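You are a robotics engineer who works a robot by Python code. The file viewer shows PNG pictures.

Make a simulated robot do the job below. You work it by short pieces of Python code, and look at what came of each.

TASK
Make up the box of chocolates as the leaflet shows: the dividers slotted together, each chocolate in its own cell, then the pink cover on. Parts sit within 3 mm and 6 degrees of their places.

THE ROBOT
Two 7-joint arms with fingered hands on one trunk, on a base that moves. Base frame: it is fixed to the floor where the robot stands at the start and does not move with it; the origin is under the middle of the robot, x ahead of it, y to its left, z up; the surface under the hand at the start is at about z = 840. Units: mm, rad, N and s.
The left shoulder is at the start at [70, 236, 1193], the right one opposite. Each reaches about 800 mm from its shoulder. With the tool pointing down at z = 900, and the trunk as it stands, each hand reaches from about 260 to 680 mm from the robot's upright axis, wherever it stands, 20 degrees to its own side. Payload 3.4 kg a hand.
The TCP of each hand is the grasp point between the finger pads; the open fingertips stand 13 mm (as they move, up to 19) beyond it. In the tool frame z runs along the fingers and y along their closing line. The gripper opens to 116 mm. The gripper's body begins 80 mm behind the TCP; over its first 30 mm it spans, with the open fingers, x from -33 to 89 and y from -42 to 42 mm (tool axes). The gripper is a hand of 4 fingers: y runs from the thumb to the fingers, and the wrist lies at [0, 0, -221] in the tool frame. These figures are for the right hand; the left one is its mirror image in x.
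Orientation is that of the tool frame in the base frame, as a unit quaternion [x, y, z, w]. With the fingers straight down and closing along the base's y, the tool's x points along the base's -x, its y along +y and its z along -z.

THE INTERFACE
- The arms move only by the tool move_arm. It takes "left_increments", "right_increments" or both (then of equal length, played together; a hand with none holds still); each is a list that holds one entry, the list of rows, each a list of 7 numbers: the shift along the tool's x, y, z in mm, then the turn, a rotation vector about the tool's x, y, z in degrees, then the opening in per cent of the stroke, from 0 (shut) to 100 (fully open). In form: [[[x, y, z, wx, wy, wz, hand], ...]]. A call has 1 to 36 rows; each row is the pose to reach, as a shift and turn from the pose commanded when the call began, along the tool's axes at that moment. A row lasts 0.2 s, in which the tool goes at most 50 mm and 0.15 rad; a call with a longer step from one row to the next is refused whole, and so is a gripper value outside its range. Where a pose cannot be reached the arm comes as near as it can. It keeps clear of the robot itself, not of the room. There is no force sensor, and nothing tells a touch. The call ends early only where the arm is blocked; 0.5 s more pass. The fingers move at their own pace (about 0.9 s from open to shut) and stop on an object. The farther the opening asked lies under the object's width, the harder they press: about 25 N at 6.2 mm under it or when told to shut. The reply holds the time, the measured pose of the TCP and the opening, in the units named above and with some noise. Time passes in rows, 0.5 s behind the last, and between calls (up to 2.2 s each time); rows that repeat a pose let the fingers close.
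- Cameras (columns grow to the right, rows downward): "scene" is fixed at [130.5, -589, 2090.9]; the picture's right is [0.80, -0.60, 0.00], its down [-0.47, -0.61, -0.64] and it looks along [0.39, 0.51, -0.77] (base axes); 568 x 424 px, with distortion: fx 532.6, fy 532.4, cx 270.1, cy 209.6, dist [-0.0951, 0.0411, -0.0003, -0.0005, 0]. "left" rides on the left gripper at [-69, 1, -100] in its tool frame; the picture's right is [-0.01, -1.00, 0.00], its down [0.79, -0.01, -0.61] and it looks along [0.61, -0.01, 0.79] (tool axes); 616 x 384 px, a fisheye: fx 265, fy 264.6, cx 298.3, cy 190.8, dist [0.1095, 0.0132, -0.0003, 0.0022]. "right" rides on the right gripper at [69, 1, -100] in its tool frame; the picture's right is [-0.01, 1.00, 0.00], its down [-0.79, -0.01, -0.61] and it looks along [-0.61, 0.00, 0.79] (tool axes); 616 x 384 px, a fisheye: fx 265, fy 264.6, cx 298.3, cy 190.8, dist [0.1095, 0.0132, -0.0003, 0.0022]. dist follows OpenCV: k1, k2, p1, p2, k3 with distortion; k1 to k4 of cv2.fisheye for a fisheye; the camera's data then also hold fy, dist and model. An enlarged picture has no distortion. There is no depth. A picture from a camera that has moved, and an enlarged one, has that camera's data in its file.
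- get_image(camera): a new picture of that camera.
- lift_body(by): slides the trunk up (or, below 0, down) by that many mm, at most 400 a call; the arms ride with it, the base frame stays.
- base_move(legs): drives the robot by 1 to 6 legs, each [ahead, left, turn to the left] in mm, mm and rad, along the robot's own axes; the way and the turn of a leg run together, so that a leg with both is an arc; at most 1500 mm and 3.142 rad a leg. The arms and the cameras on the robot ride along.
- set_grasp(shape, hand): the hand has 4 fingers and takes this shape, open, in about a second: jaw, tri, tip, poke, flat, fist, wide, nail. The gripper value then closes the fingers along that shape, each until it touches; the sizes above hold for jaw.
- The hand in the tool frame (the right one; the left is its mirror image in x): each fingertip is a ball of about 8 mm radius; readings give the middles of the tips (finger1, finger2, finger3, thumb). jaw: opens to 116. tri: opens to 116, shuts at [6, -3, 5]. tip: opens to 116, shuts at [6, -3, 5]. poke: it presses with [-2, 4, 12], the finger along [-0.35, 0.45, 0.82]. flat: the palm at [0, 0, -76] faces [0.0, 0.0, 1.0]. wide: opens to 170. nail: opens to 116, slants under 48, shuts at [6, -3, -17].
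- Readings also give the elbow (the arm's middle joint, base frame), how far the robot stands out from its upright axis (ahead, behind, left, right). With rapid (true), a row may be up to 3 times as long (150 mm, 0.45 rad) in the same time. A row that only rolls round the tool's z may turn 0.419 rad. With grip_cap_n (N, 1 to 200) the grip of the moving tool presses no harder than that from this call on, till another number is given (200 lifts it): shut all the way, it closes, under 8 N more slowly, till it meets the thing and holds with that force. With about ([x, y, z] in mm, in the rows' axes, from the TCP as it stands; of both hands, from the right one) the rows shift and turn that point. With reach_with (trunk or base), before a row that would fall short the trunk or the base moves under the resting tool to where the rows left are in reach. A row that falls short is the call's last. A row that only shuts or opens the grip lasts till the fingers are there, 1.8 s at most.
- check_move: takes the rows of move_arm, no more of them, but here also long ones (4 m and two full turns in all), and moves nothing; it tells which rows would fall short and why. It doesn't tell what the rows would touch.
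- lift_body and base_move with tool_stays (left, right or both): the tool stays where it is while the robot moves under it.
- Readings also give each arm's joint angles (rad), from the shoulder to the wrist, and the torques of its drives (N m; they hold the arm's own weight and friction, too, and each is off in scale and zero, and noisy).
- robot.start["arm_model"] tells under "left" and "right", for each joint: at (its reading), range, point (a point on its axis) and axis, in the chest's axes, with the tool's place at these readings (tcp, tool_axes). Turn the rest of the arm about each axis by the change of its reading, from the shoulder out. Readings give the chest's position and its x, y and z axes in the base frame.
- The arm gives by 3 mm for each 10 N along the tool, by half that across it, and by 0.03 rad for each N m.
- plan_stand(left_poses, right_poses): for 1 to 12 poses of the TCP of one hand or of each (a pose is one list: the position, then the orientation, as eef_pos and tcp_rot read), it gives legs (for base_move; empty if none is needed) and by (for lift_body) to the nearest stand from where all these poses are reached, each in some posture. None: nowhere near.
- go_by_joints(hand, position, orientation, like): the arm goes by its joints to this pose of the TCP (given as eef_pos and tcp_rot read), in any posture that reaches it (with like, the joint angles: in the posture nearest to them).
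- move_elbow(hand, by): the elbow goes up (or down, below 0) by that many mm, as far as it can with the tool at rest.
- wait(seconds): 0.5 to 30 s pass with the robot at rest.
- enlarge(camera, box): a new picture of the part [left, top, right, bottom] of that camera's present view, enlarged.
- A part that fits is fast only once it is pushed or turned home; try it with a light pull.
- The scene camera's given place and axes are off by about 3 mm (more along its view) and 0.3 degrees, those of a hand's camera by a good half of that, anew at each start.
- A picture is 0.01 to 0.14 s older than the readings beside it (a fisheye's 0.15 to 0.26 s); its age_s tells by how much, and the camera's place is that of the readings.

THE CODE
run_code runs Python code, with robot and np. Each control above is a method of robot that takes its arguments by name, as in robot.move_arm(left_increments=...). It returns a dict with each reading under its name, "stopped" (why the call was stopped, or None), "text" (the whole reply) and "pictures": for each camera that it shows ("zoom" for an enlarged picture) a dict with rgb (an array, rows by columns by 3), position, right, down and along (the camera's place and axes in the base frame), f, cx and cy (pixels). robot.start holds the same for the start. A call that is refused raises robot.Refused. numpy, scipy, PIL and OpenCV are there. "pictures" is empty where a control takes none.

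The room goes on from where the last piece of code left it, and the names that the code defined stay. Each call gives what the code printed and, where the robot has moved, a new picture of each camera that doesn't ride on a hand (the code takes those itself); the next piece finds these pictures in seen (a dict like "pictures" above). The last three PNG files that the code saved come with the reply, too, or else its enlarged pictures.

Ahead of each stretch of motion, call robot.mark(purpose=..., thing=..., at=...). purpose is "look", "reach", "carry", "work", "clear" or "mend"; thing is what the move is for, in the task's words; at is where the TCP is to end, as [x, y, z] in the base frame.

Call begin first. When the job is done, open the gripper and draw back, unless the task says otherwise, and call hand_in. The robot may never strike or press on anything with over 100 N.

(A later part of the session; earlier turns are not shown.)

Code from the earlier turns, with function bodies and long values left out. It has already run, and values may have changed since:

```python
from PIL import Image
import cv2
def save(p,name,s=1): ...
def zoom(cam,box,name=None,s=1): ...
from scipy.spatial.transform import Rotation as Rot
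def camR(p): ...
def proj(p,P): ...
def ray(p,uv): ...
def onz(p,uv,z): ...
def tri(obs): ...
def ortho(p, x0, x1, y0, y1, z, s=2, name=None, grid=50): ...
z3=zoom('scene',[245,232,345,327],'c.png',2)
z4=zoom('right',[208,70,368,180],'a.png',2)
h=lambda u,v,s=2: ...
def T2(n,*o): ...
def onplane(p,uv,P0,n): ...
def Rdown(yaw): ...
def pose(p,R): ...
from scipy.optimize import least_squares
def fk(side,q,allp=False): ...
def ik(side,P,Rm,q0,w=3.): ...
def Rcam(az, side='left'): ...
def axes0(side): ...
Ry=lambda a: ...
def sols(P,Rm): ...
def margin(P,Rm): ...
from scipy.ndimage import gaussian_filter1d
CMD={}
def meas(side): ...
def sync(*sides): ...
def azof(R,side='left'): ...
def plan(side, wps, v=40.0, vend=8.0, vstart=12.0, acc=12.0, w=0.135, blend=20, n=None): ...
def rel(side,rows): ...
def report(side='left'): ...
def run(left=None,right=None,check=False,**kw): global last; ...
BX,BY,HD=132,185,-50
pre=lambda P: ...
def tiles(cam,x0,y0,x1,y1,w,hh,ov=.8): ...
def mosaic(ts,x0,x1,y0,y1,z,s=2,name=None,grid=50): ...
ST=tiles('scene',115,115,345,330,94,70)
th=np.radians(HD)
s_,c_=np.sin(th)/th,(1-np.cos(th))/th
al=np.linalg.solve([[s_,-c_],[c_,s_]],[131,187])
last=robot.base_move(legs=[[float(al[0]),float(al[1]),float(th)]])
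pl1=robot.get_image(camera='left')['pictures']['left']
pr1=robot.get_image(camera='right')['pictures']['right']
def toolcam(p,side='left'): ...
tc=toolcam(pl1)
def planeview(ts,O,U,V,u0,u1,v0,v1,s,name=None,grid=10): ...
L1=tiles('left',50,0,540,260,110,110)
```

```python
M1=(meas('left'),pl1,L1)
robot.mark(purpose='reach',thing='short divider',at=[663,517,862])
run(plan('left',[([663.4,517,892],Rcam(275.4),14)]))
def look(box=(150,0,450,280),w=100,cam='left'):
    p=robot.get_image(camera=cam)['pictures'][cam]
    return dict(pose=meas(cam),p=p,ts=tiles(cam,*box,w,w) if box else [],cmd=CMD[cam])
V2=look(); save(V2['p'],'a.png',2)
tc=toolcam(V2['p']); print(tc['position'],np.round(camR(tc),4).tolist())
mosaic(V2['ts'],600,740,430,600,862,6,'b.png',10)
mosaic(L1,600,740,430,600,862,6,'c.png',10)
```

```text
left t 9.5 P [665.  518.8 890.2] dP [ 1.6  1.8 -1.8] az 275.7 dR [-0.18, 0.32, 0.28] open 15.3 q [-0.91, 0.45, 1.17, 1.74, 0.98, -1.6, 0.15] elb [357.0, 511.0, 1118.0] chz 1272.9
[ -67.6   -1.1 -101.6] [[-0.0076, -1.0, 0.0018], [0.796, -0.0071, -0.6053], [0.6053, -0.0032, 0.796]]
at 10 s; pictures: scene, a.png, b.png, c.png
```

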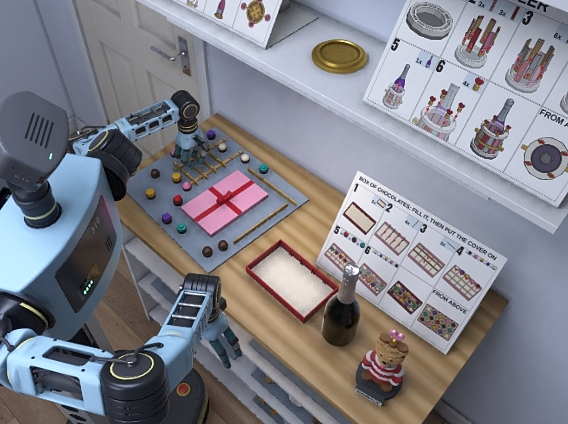

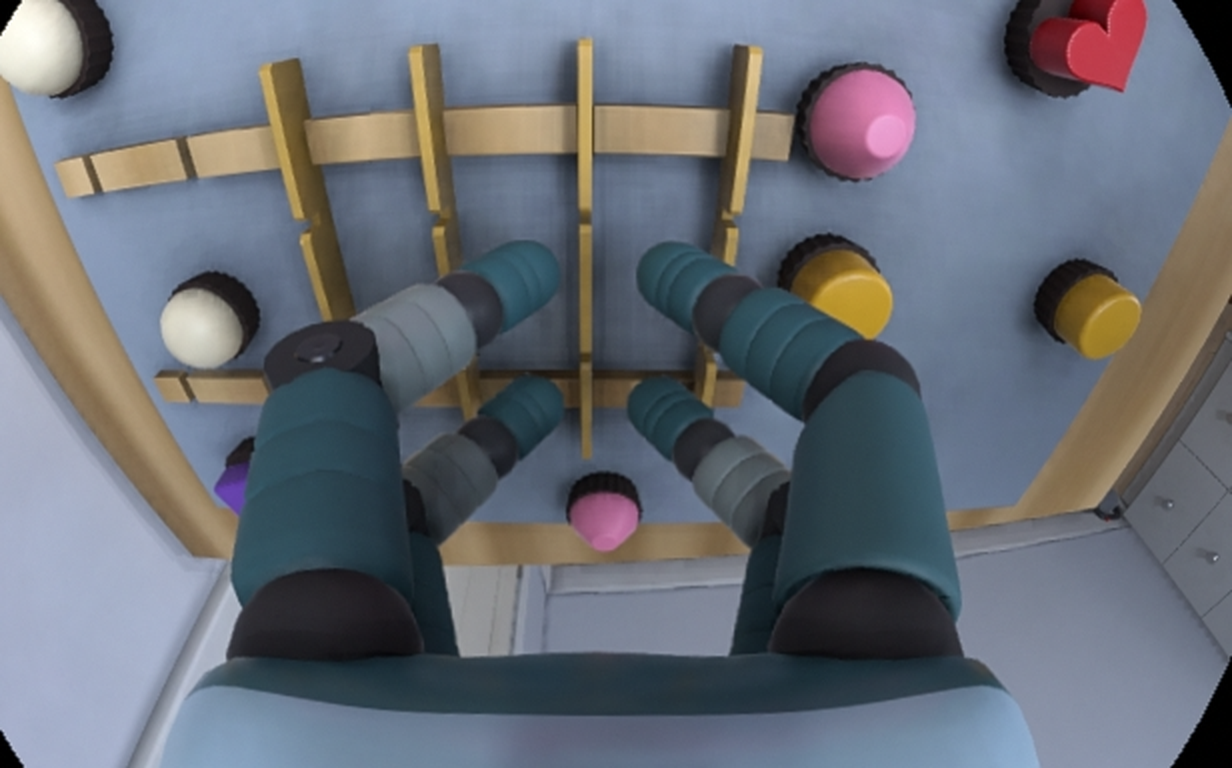

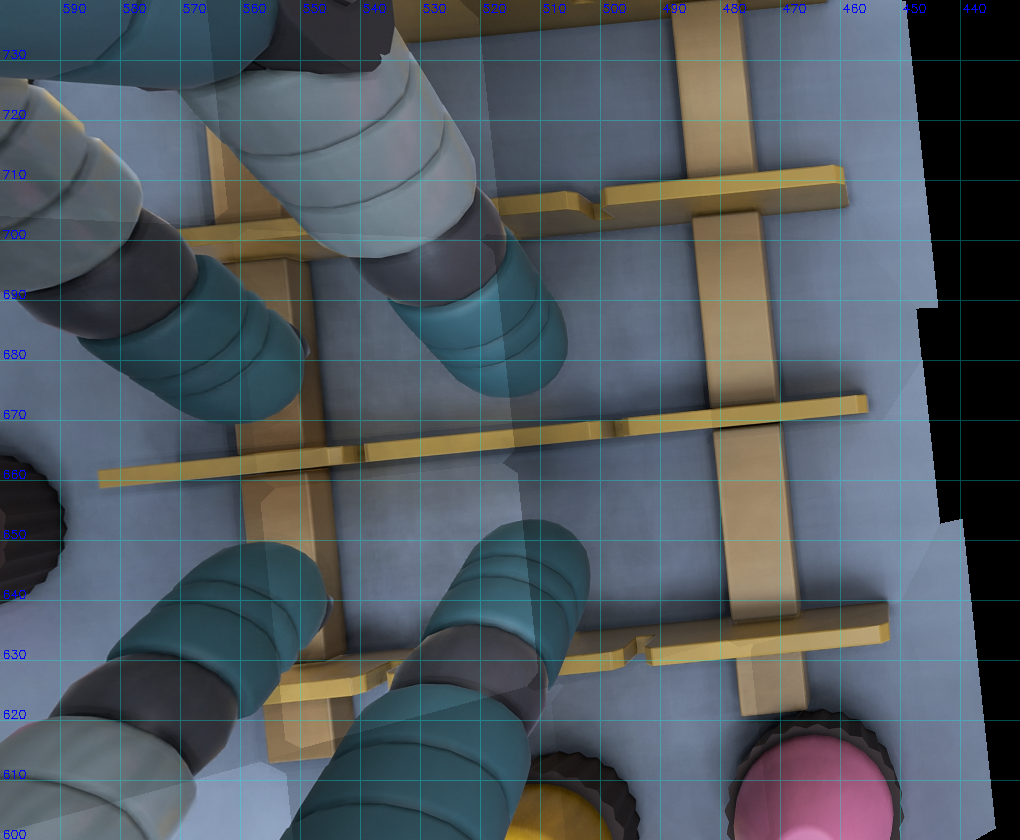

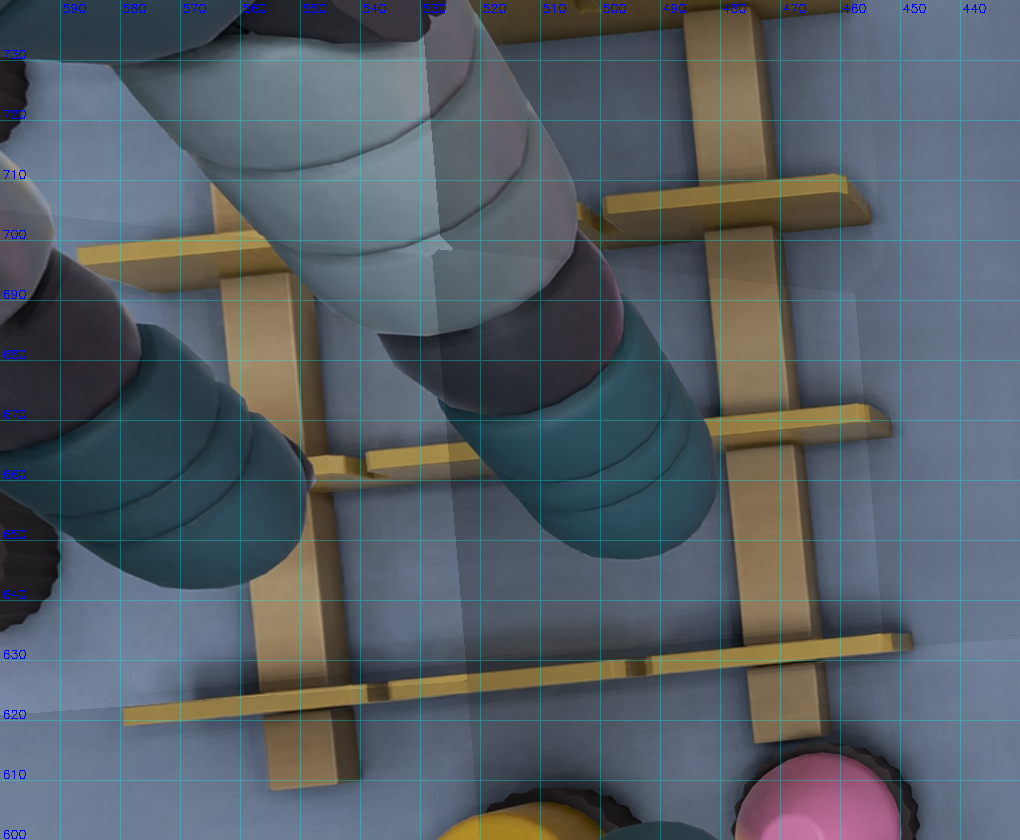

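```python
print(V2['p']['position'],[t['position'].tolist() for t in V2['ts'][:4]])
for i in range(3):
    r=robot.get_image(camera='left'); print(r['pictures']['left']['position'],r['pictures']['left']['along'].tolist(),[k for k in r if k!='pictures'],r['text'][:200])
def fkw(side='left'):
    P,R=fk(side,last[side+'_joint angles']); A=np.array(last['chest axes']).T
    return A@P+last['chest position'],Rot.from_matrix(A@R)
print(fkw()[0],meas('left')[0],CMD['left'][0])
print(last['text'])
```

```text
[671.2 451.7 992. ] [[671.2, 451.7, 992.0], [671.2, 451.7, 992.0], [671.2, 451.7, 992.0], [671.2, 451.7, 992.0]]
[671.2 451.7 992. ] [-0.0675, 0.5995, -0.7975] ['stopped', 'text', 'taken'] taken
[671.2 451.7 992. ] [-0.0675, 0.5995, -0.7975] ['stopped', 'text', 'taken'] taken
[671.2 451.7 992. ] [-0.0675, 0.5995, -0.7975] ['stopped', 'text', 'taken'] taken
[661.8 518.1 891.9] [665.  518.8 890.2] [663.4 517.  892. ]
time: 9.5
left_eef_pos: [665.0, 518.8, 890.2]
left_tcp_rot: [0.671, 0.741, -0.003, -0.001]
left_opening: 15.3
left_shape: jaw
left_fingertips: [[-18.4, 15.7, 5.5], [19.2, 15.7, 5.5], [19.3, -16.2, 5.2], [-19.0, -16.5, 5.0]]
left_joint angles: [-0.911, 0.449, 1.168, 1.742, 0.984, -1.602, 0.148]
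left_joint torques: [-4.59, 5.68, 4.71, 2.4, 0.06, 0.0, 0.1]
left_elbow: [357.1, 510.6, 1118.4]
right_eef_pos: [356.6, -70.0, 959.2]
right_tcp_rot: [-0.106, 0.994, 0.0, 0.004]
right_opening: 115.9
right_shape: jaw
right_fingertips: [[19.1, 65.6, 5.1], [-18.5, 65.8, 5.3], [-18.9, -66.0, 4.2], [18.8, -66.2, 4.6]]
right_joint angles: [1.827, 0.175, -2.079, 1.943, -1.491, 1.047, 2.152]
right_joint torques: [10.66, 1.01, 4.87, -0.36, -0.16, -0.1, -0.04]
right_elbow: [145.3, -238.5, 1328.2]
left joints allow a turn about the tool's z of: [3.142, -4.363]
trunk travel left (down, up): [-780.0, 160.0]
robot x, y, heading: [132.9, 189.0, -0.886]
stands out: [420.0, 263.0, 683.0, 324.0]
chest position: [135.4, 186.2, 1272.9]
chest axes: [[0.6308, -0.776, -0.0011], [0.7759, 0.6308, -0.0018], [0.0021, 0.0003, 1.0]]
at 10 s; pictures: none, as the robot has not moved
```

```python
np.set_printoptions(precision=2,suppress=True,linewidth=160)
def sample(ts,D):
    # D: directions in camera frame (...,3) -> rgb float, valid
    sh=D.shape[:-1]; D=D.reshape(-1,3); x=D[:,0]/D[:,2]; y=D[:,1]/D[:,2]
    out=np.zeros((len(D),3),np.float32); best=np.zeros(len(D))
    from scipy.ndimage import map_coordinates
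    M=[]
    for p in ts:
        H,W=p['rgb'].shape[:2]; u=p['f']*x+p['cx']; v=p['f']*y+p['cy']
        M.append((np.minimum(np.minimum(u,W-1-u),np.minimum(v,H-1-v)),u,v))
    mm=np.array([m[0] for m in M]).reshape(len(ts),*sh)
    if len(sh)>1: mm=mm.reshape(len(ts),sh[0],-1).min(2); sc=np.where(mm>2,np.minimum(mm,40)/40*np.array([p['f'] for p in ts])[:,None]+mm*1e-3,-1); k=np.repeat(sc.argmax(0),int(np.prod(sh[1:]))); ok=sc.max(0)>0
    else: k=mm.argmax(0); ok=mm.max(0)>0
    for i,p in enumerate(ts):
        s=k==i
        if s.any():
            for c in range(3): out[s,c]=map_coordinates(p['rgb'][...,c].astype(np.float32),[M[i][2][s],M[i][1][s]],order=1,mode='nearest')
    return out.reshape(*sh,3),ok
def unit(a): a=np.asarray(a,float); return a/np.linalg.norm(a,axis=-1,keepdims=True)
def findedges(ts,X,Tn,rng,feat=None,sign=None):
    # X,Tn in camera frame; rng in mm; returns measured dirs, normals, strength
    dist=np.linalg.norm(X,axis=1); d=X/dist[:,None]; n=unit(np.cross(d,Tn)); t=np.cross(n,d)
    K=61; s=np.linspace(-1,1,K); a=np.linspace(-.6,.6,5)
    D=d[:,None,None,:]+(s[None,:,None,None]*rng*n[:,None,None,:]+a[None,None,:,None]*t[:,None,None,:])/dist[:,None,None,None]
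    I,ok=sample(ts,D); I=I.mean(2)
    if feat is not None: I=feat(I)[...,None]
    G=gaussian_filter1d(I,max(1.,.15/(2*rng/(K-1))),axis=1,order=1,mode='nearest')/(2*rng/(K-1))
    g=np.linalg.norm(G,axis=2) if sign is None else np.maximum(G[...,0]*np.asarray(sign).reshape(-1,1),0)
    j=np.clip((g*np.exp(-.35*s**2)).argmax(1),1,K-2); i=np.arange(len(X))
    den=g[i,j-1]-2*g[i,j]+g[i,j+1]; off=np.clip(.5*(g[i,j-1]-g[i,j+1])/np.where(den<-1e-9,den,-1e9),-1,1)
    so=(s[j]+off*2/(K-1))*rng; dm=unit(d+n*(so/dist)[:,None])
    return dm,unit(np.cross(dm,t)),g[i,j]*ok*(j>1)*(j<K-2)
def fit(views,model,th0,rngs=(3,1.5,.7),prior=None,gmin=12,feat=None,verbose=True):
    # views: list of tile lists; model(th,k)-> X,T in camera frame of view k
    th=np.array(th0,float)
    for rng in rngs:
        E=[]
        for k,ts in enumerate(views):
            o=model(th,k); dm,nm,g=findedges(ts,o[0],o[1],rng,feat,o[2] if len(o)>2 else None); E.append((dm,nm,g>gmin))
        def f(t):
            r=[np.einsum('ij,ij->i',model(t,k)[0],E[k][1])[E[k][2]] for k in range(len(views))]
            return np.concatenate(r+([prior(t)] if prior else []))
        s=least_squares(f,th,loss='cauchy',f_scale=max(.1,rng/6)); th=s.x
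    r=f(th)
    if verbose: print('n',len(r),'inl',int((abs(r)<.25).sum()),'med %.3f'%np.median(abs(r)))
    return th,E
def overlay(ts,Xs,name,s=900,E=None,box=None):
    X=np.concatenate(Xs); x=X[:,0]/X[:,2]; y=X[:,1]/X[:,2]
    x0,x1,y0,y1=box or (x.min()-.05,x.max()+.05,y.min()-.05,y.max()+.05); s=min(1300/(x1-x0),1100/(y1-y0))
    gx,gy=np.meshgrid(x0+np.arange(int((x1-x0)*s))/s,y0+np.arange(int((y1-y0)*s))/s)
    im=np.zeros(gx.shape+(3,),np.uint8); best=np.zeros(gx.shape)
    for p in ts:
        H,W=p['rgb'].shape[:2]; u=(p['f']*gx+p['cx']).astype(np.float32); v=(p['f']*gy+p['cy']).astype(np.float32)
        m=np.minimum(np.minimum(u,W-1-u),np.minimum(v,H-1-v)); k=m>best
        if k.any(): im[k]=cv2.remap(np.ascontiguousarray(p['rgb']),u,v,cv2.INTER_LINEAR)[k]; best[k]=m[k]
    for a,b in zip(x,y): cv2.circle(im,(int((a-x0)*s*8),int((b-y0)*s*8)),10,(0,255,0),-1,cv2.LINE_AA,3)
    Image.fromarray(im).save(name)
CR=camR(dict(right=[-0.0086,-1,0.002],down=[0.7957,-0.008,-0.6057],along=[0.6057,-0.0035,0.7957])); CP=np.array([-69,1,-100.])
def sphere_sil(c,r,ang,up):
    L=np.linalg.norm(c); d=c/L; e1=unit(up-d*(up@d)); e2=np.cross(d,e1); rr=r*np.sqrt(1-(r/L)**2); cc=c*(1-(r/L)**2)
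    a=np.radians(ang); return cc+rr*(np.cos(a)[:,None]*e1+np.sin(a)[:,None]*e2), -np.sin(a)[:,None]*e1+np.cos(a)[:,None]*e2
def tipmodel(th,k):
    o=[]
    for sx in (-1,1):
        for sy in (-1,1):
            c=CR@(np.array([19*sx,sy*th[4+k],5])-CP-th[:3]); o.append(sphere_sil(c,th[3],np.linspace(-70,70,21),CR@np.array([0,-sy*.5,.87])))
    return np.concatenate([a for a,b in o]),np.concatenate([b for a,b in o])
th,E=fit([L1,V2['ts']],tipmodel,[0,0,0,8,19,15.7],rngs=(2.5,1.2,.6)); print(th)
overlay(V2['ts'],[tipmodel(th,1)[0]],'a.png')
```

```text
n 168 inl 133 med 0.071
[-2.2  -0.37 -2.59  8.01 19.76 16.51]
at 10 s; pictures: a.png
```

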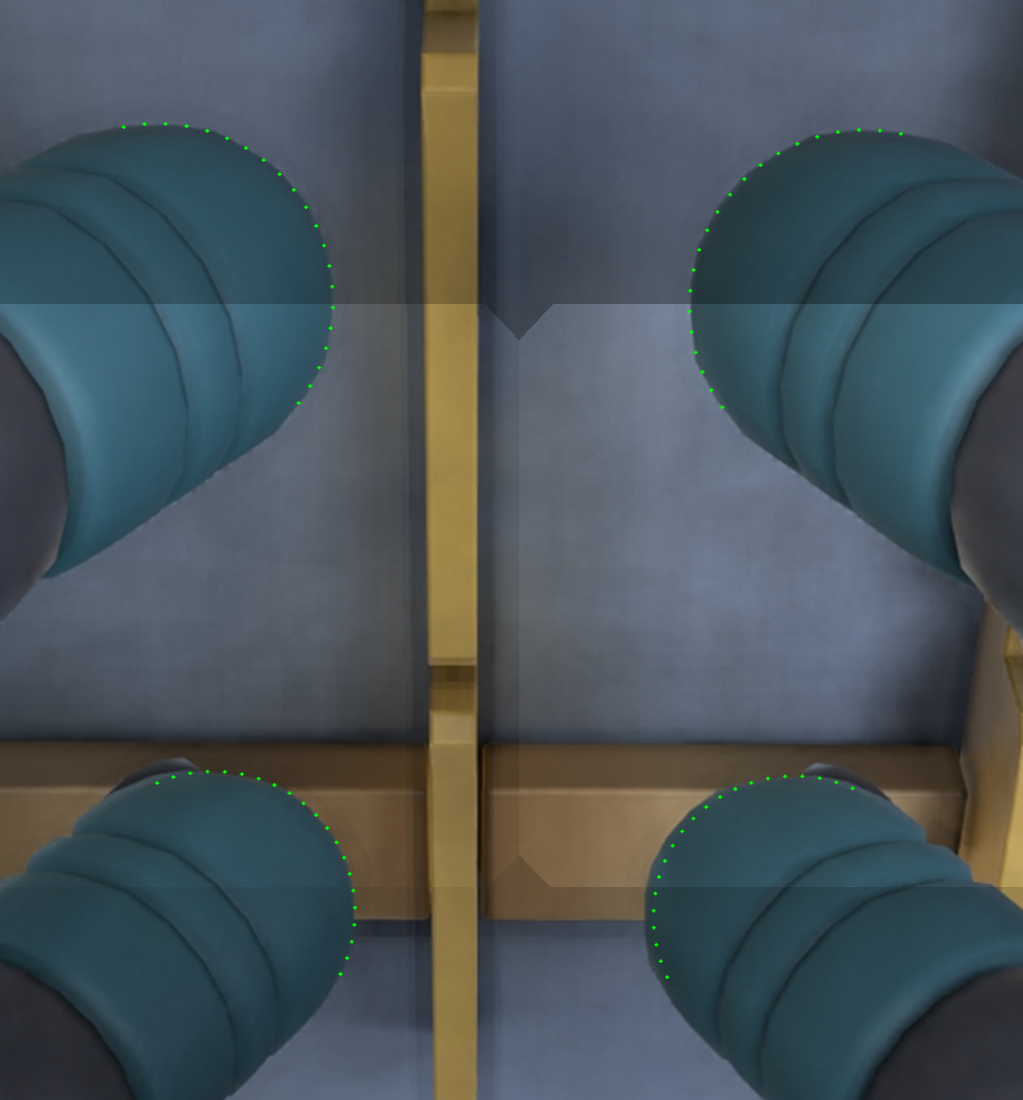

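```python
CP=np.array([-69,1,-100.])+[-2.0,-0.37,-2.4]
def recam(ts,P,R):
    o=[]; M=CR@R.as_matrix().T
    for p in ts:
        q=dict(p); q['position']=P+R.apply(CP); q['right'],q['down'],q['along']=M; o.append(q)
    return o
a=np.radians(5.4); U=np.array([-np.sin(a),np.cos(a),0]); N=np.array([np.cos(a),np.sin(a),0])
O=np.array([627.1,514,862])+N*(3*36.5-1.5)
planeview(recam(L1,*M1[0]),O,U,[0,0,-1],-75,0,-10,25,14,'a.png',5)
O=np.array([625,510,862])+N*(3*36.5-1.5)
planeview(ST,O,U,[0,0,-1],-75,75,-20,30,8,'b.png',10)
a=np.radians(7.7); U2=np.array([-np.sin(a),np.cos(a),0])
planeview(ST,[808,298,862],U2,[0,0,-1],-120,120,-20,30,5.5,'c.png',10)
```

```text
at 10 s; pictures: a.png, b.png, c.png
```

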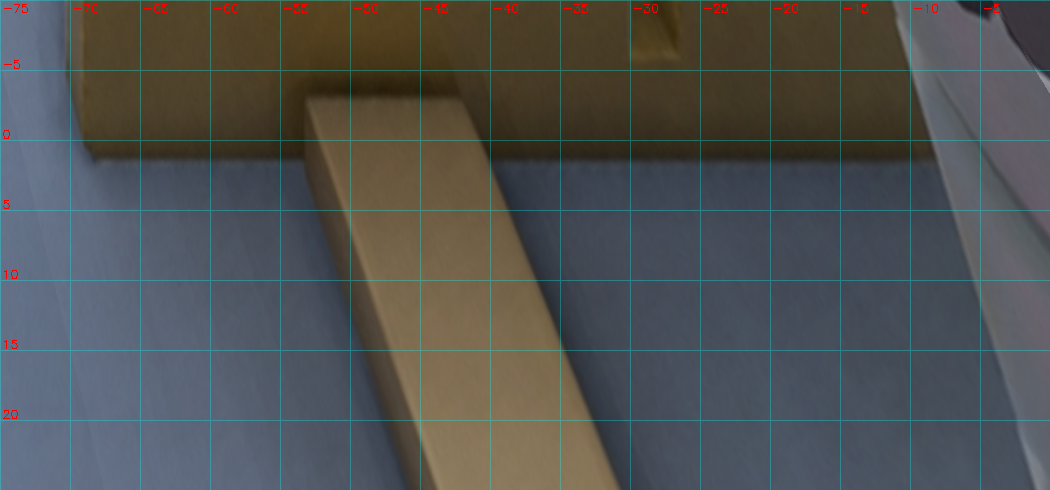

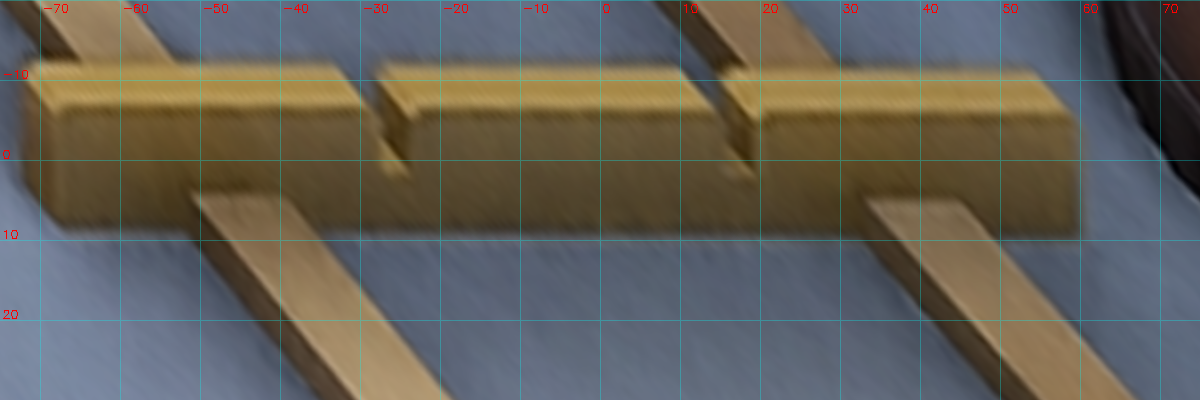

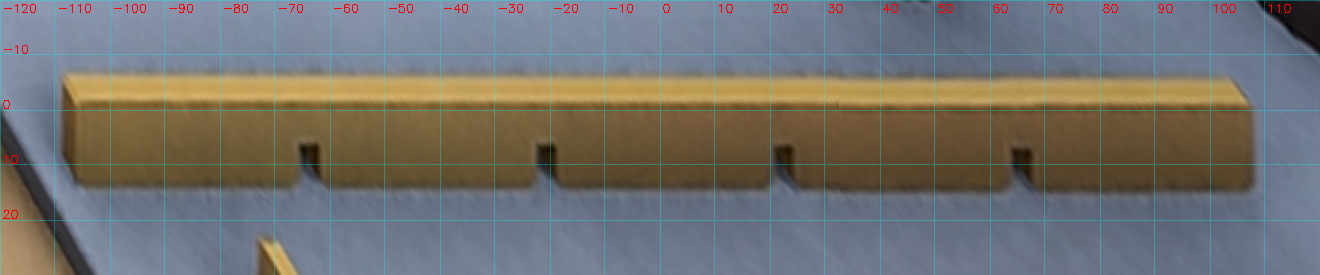

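```python
yel=lambda I:(I[...,0]+I[...,1])/2-I[...,2]
def div_pts(L,al=None):
    al=np.array([a for a in np.arange(-L/2+3,L/2-2,3.) if min(abs(abs(a)-21.55),abs(abs(a)-64.65)+(0 if L>150 else 9))>4]) if al is None else al
    X=[[a,s*1.5,0] for s in (-1,1) for a in al]; T=[[1,0,0]]*len(X)
    for y in (-.7,0,.7): X+= [[-L/2,y,1],[L/2-.5,y,.5]]; T+=[[0,1,0]]*2
    return np.array(X,float),np.array(T,float)
def divtool(V,th0,L=128.,name=None,rngs=(1.4,1,.6)):
    # divider top-centre in the tool frame: x,y,z,yaw(deg)
    X0,T0=div_pts(L)
    def m(th,k):
        R=Rot.from_euler('z',th[3],degrees=True); return (R.apply(X0)+th[:3]-CP)@CR.T,R.apply(T0)@CR.T
    th,E=fit([V['ts']],m,th0,rngs,feat=yel,gmin=10,prior=lambda t:(t[:3]-np.array(th0[:3]))*.01)
    if name:
        tt=recam(V['ts'],np.zeros(3),Rot.identity()); im=planeview(tt,[0,0,th[2]],[1,0,0],[0,1,0],th[0]-L/2-8,th[0]+L/2+8,th[1]-12,th[1]+12,9 if L<150 else 6,None,10)
        s=9 if L<150 else 6; Xm=m(th,0)[0]@CR+CP; Xm=CP+(Xm-CP)*((th[2]-CP[2])/(Xm[:,2]-CP[2]))[:,None]
        for x,y,_ in Xm: cv2.circle(im,(int(((x-th[0]+L/2+8)*s-.5)*8),int(((y-th[1]+12)*s-.5)*8)),10,(0,255,0),-1,cv2.LINE_AA,3)
        Image.fromarray(im).save(name)
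    return th
tt=recam(V2['ts'],np.zeros(3),Rot.identity()); planeview(tt,[0,0,28],[1,0,0],[0,1,0],-75,75,-12,12,9,'b.png',5)
d2=divtool(V2,[-1,1.5,28,0],name='a.png'); print(d2)
```

```text
n 39 inl 39 med 0.012
[-1.44  0.32 27.32 -0.01]
at 10 s; pictures: b.png, a.png
```

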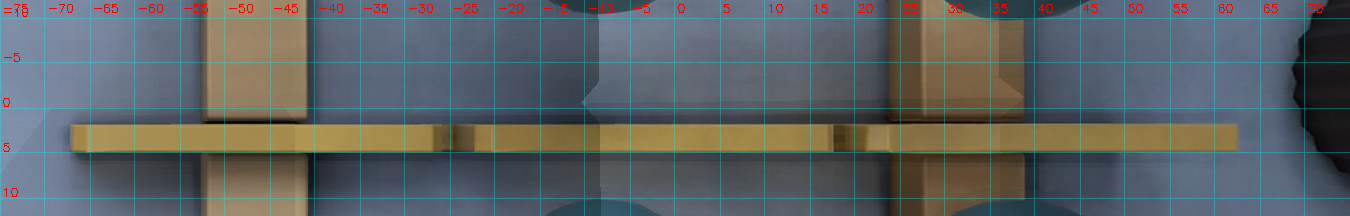

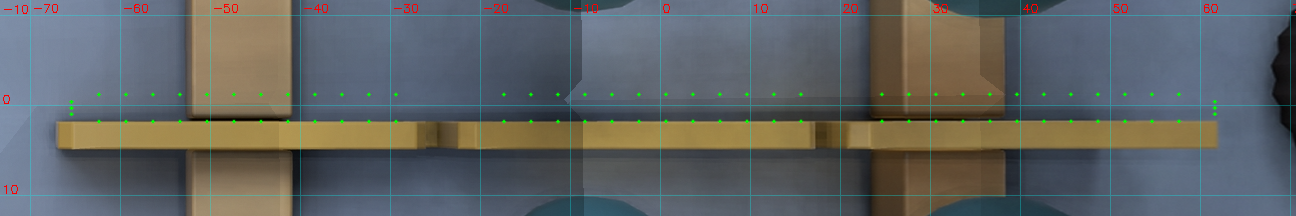

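```python
def pol(X,T,No): return -np.sign(np.einsum('ij,ij->i',np.cross(X,T),No))
def div_pts(L):
    al=np.array([a for a in np.arange(-L/2+3,L/2-2,3.) if (L>150 or abs(abs(a)-21.55)>4)])
    X=[[a,s*1.5,0] for s in (-1,1) for a in al]; T=[[1,0,0]]*len(X); No=[[0,s,0] for s in (-1,1) for a in al]
    for y in (-.7,0,.7): X+= [[-L/2,y,1],[L/2-.8,y,.2]]; T+=[[0,1,0]]*2; No+=[[-1,0,0],[1,0,0]]
    return np.array(X,float),np.array(T,float),np.array(No,float)
def divtool(V,th0,L=128.,name=None,rngs=(4,1.5,.6)):
    X0,T0,N0=div_pts(L)
    def m(th,k):
        R=Rot.from_euler('z',th[3],degrees=True); X=(R.apply(X0)+th[:3]-CP)@CR.T; T=R.apply(T0)@CR.T
        return X,T,pol(X,T,R.apply(N0)@CR.T)
    th,E=fit([V['ts']],m,th0,rngs,feat=yel,gmin=10,prior=lambda t:(t[:3]-np.array(th0[:3]))*.01)
    if name:
        s=9 if L<150 else 6
        tt=recam(V['ts'],np.zeros(3),Rot.identity()); im=planeview(tt,[0,0,th[2]],[1,0,0],[0,1,0],th[0]-L/2-8,th[0]+L/2+8,th[1]-22,th[1]+22,s,None,10)
        Xm=m(th,0)[0]@CR+CP; Xm=CP+(Xm-CP)*((th[2]-CP[2])/(Xm[:,2]-CP[2]))[:,None]
        for x,y,_ in Xm: cv2.circle(im,(int(((x-th[0]+L/2+8)*s-.5)*8),int(((y-th[1]+22)*s-.5)*8)),10,(0,255,0),-1,cv2.LINE_AA,3)
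        Image.fromarray(im).save(name)
    return th
d2=divtool(V2,[-1,1.5,28,0],name='a.png'); print(d2)
d1=divtool(dict(ts=L1),[-48,0,98,0],name='b.png'); print(d1, M1[0][0]+M1[0][1].apply(d1[:3]))
print(V2['pose'][0]+V2['pose'][1].apply(d2[:3]), V2['cmd'][0]+V2['cmd'][1].apply(d2[:3]))
```

```text
n 81 inl 80 med 0.014
[-3.01  3.32 25.49 -0.02]
n 26 inl 26 med 0.021
[-48.31   4.82  89.64  -1.33] [636.75 416.24 872.75]
[668.46 516.06 864.7 ] [666.99 514.32 866.51]
at 10 s; pictures: a.png, b.png
```

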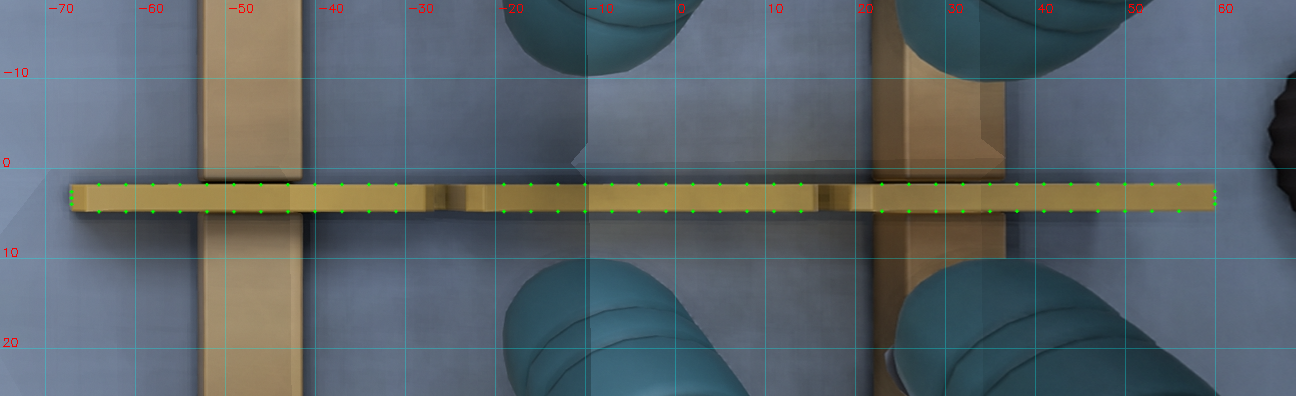

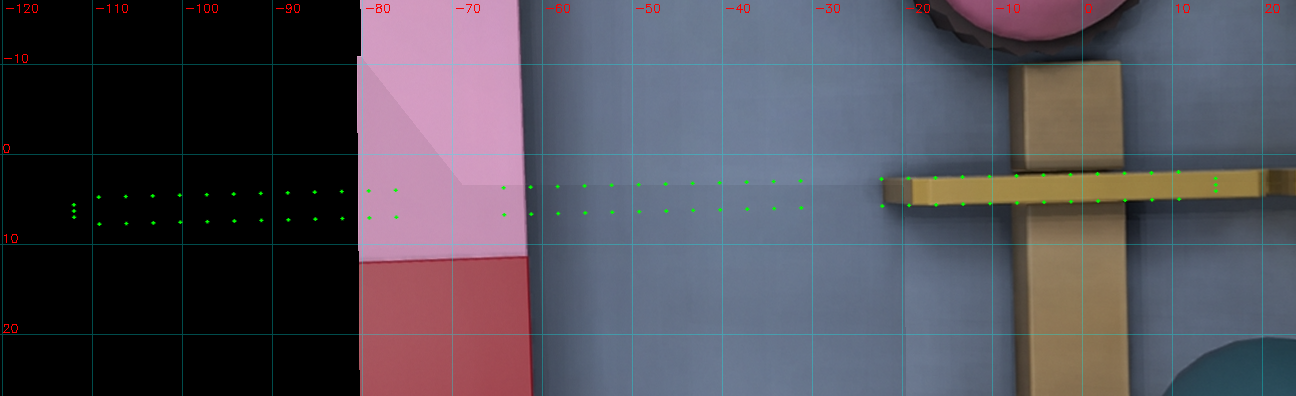

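```python
def hold(side,o,n=1): return [(CMD[side][0],CMD[side][1],o)]*n
def grasp_div(d,dx=9.,ztop=0.,o=None,dy=0.):
    P,R=CMD['left']; R2=R*Rot.from_euler('z',d[3],degrees=True)
    G=P+R.apply(d[:3])-R2.apply([dx,dy,ztop])
    up=G.copy(); up[2]=min(P[2]-4,G[2]+16)
    return plan('left',[(up,R2,o),(G,R2,o)],v=14,vstart=8,vend=4,acc=6,blend=5)
rows=grasp_div(d2); run(rows)
V3=look((230,0,370,280),100); d=divtool(V3,[9,0,0,0],name='a.png'); print(d); save(V3['p'],'b.png',2)
```

```text
left t 10.7 P [669.4 506.8 864.3] dP [ 1.56  1.44 -2.21] az 275.7 dR [-0.09, 0.24, 0.26] open 15.3 q [-0.87, 0.45, 1.09, 1.71, 0.94, -1.55, 0.17] elb [364.0, 504.0, 1112.0] chz 1272.9
n 81 inl 81 med 0.008
[ 8.48 -0.6   0.96  0.1 ]
at 11 s; pictures: scene, a.png, b.png
```

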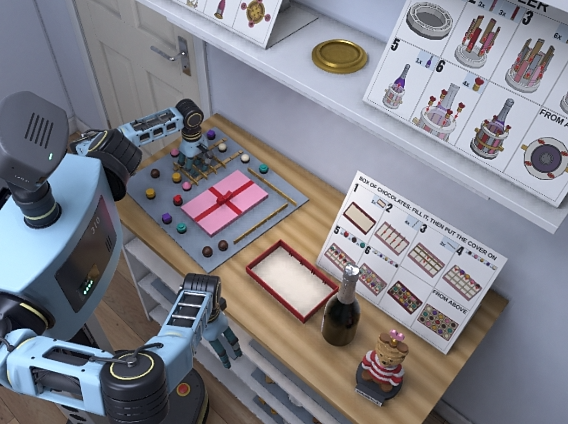

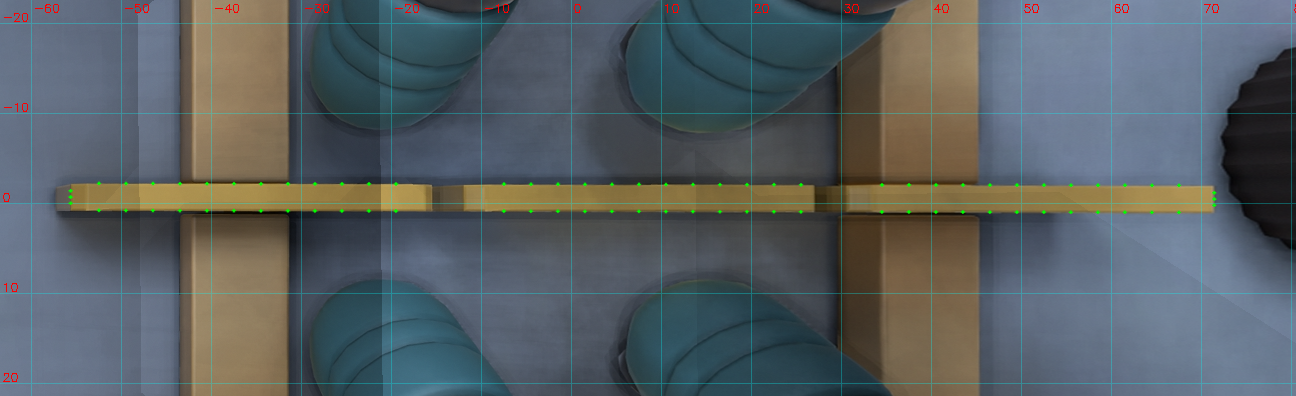

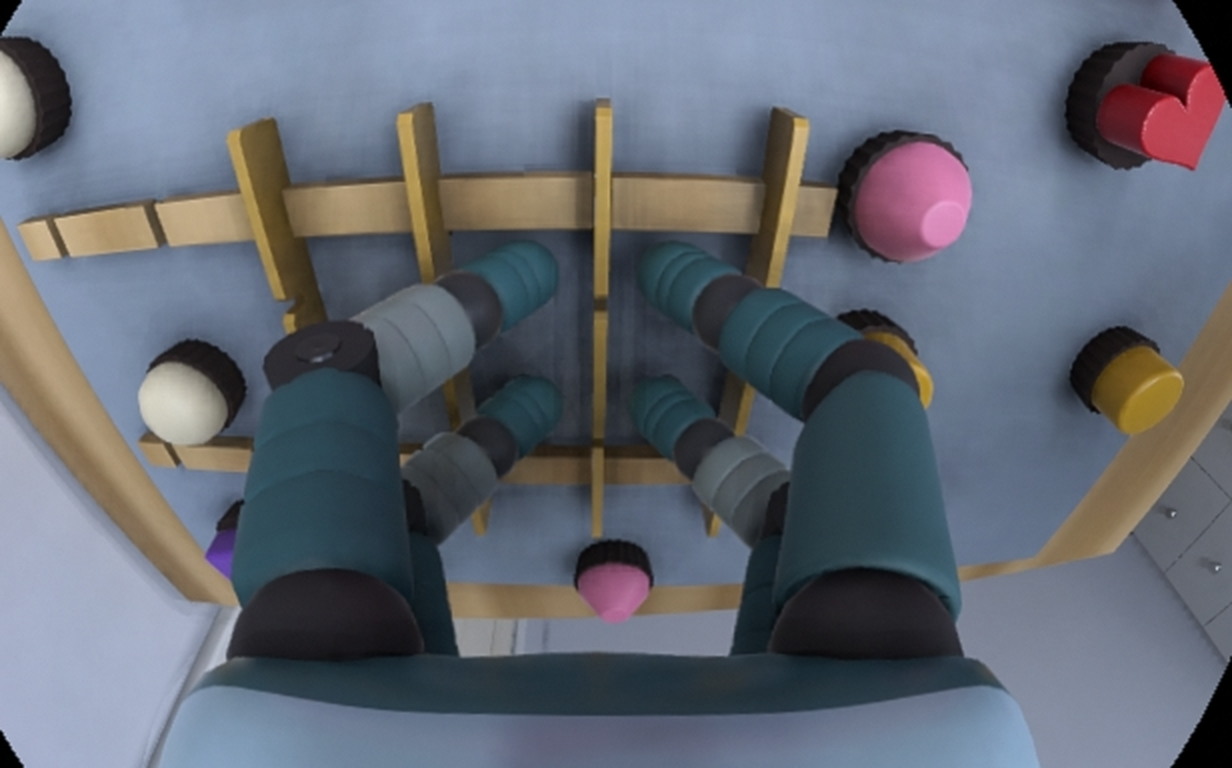

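```python
def fold(side='left',k=.6):
    P,R=meas(side); Pc,Rc=CMD[side]
    CMD[side]=(Pc+k*(P-Pc),Rot.from_rotvec(k*(R*Rc.inv()).as_rotvec())*Rc)
fold(k=.9)
run(hold('left',0),grip_cap_n=20); print(last['left_fingertips'])
BOX=np.array([653.,-1.,6.8])
def boxpt(u,v,z,B=None):  # u toward the back, v toward the left
    B=BOX if B is None else B; a=np.radians(B[2]); return np.array([B[0]+u*np.cos(a)-v*np.sin(a),B[1]+u*np.sin(a)+v*np.cos(a),z])
P=CMD['left'][0]; tgt=boxpt(-9,64.65,925)
robot.mark(purpose='carry',thing='short divider',at=boxpt(-9,64.65,860).tolist())
R0=CMD['left'][1]
rows=plan('left',[(P+[0,0,28],R0,0),(P+[0,-35,62],Rcam(azof(R0)-6),0),(tgt,Rcam(186.8),0)],vstart=6,blend=14); print(len(rows))
run(rows)
V4=look((100,0,560,320),100); save(V4['p'],'b.png',2); d=divtool(V4,[9,0,0,0],name='a.png'); print(d)
```

```text
left t 11.9 P [667.5 505.5 864.5] dP [-1.74 -1.16 -0.02] az 275.5 dR [-0.09, 0.1, -0.14] open 0.1 q [-0.87, 0.45, 1.09, 1.71, 0.94, -1.55, 0.16] elb [364.0, 504.0, 1112.0] chz 1272.8
[[-18.7, 6.3, 3.4], [19.2, 6.7, 3.7], [18.5, -6.2, 3.3], [-19.0, -6.3, 4.4]]
16
left t 15.7 P [634.3  60.9 925.1] dP [-2.11 -1.23  0.1 ] az 186.7 dR [0.03, -0.46, -0.15] open 0.1 q [0.26, 0.91, -0.39, 1.96, 0.95, -1.75, -0.01] elb [570.0, 356.0, 1111.0] chz 1272.9
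n 74 inl 72 med 0.035
[ 6.71  1.35 -3.97 -0.54]
at 16 s; pictures: scene, b.png, a.png
```

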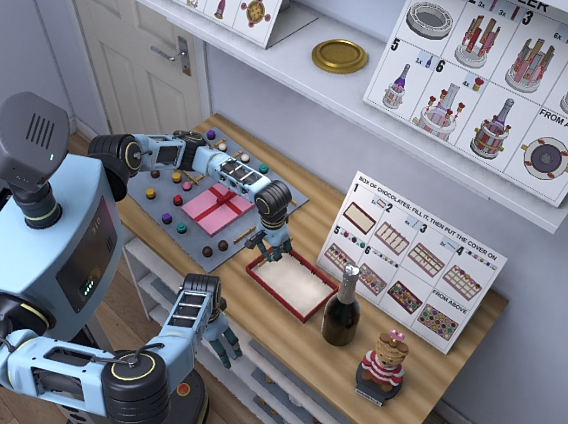

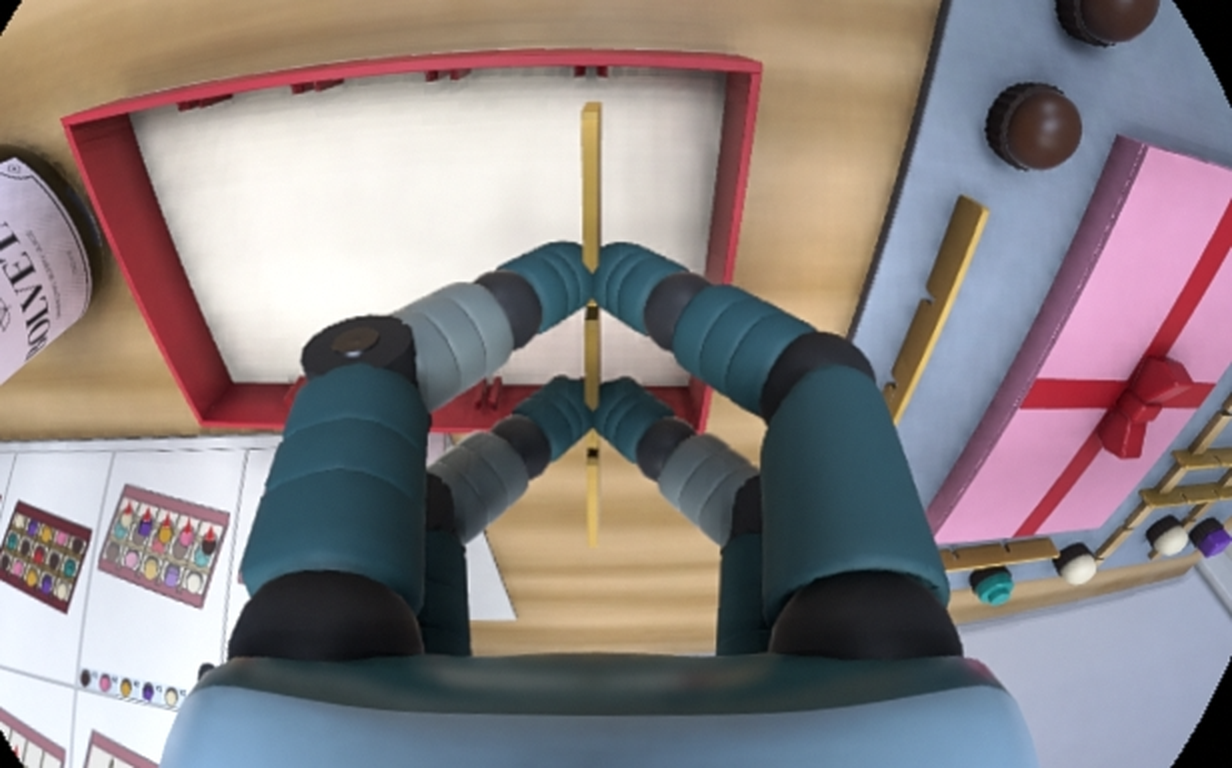

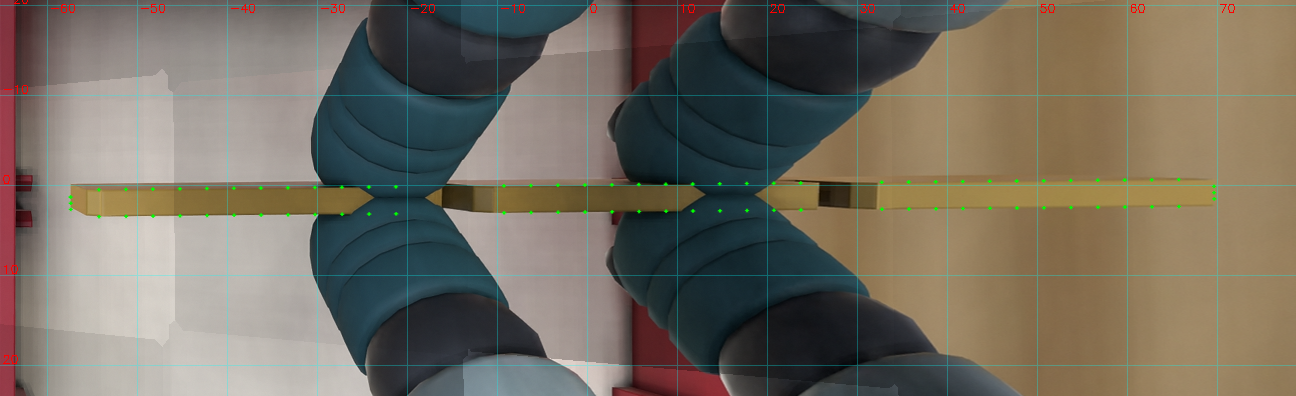

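```python
red=lambda I:I[...,0]-I[...,1]
def box_pts(Lb,Wb,t,Hi,C,floor=True):
    X=[];T=[];No=[]
    for ax,half,oth in ((0,Wb/2,Lb/2),(1,Lb/2,Wb/2)):
        e=np.eye(3)[ax]; g=np.eye(3)[1-ax]; n=50 if ax==0 else 30
        for s in (-1,1):
            for a in np.linspace(-1,1,n)*(oth-6):
                X+=[e*s*half+g*a,e*s*(half-t)+g*a]; T+=[g,g]; No+=[e*s,-e*s]
                if floor and s*C[ax]<half-t-15: X.append(e*s*(half-t)+g*a-[0,0,Hi]); T.append(g); No.append(np.array([0,0,-1.])-e*s)
    return np.array(X),np.array(T),np.array(No)
VS=[recam(V4['ts'],*V4['pose']),[z4],[z3]]
Cs=[Rot.from_euler('z',-6.8,degrees=True).apply(v[0]['position']-[652,-2,868]) for v in VS]
def bm(th,k):
    X,T,No=box_pts(*th[:4],Cs[k]); q=th[4+6*k:10+6*k]; R=Rot.from_rotvec(np.radians([q[3],q[4],0]))*Rot.from_euler('z',q[5],degrees=True)
    M=camR(VS[k][0]); Xc=(R.apply(X)+q[:3]-VS[k][0]['position'])@M.T; Tc=R.apply(T)@M.T
    return Xc,Tc,pol(Xc,Tc,R.apply(No)@M.T)
mosaic(VS[0],560,750,-130,140,870,5,'b.png',10)
planeview(recam(V4['ts'],np.zeros(3),Rot.identity()),[-56,0,0],[0,1,0],[0,0,1],-12,12,-30,30,15,'c.png',5)
zr=zoom('right',[270,200,400,330],'a.png',2)
```

```text
at 16 s; pictures: b.png, c.png, a.png
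```

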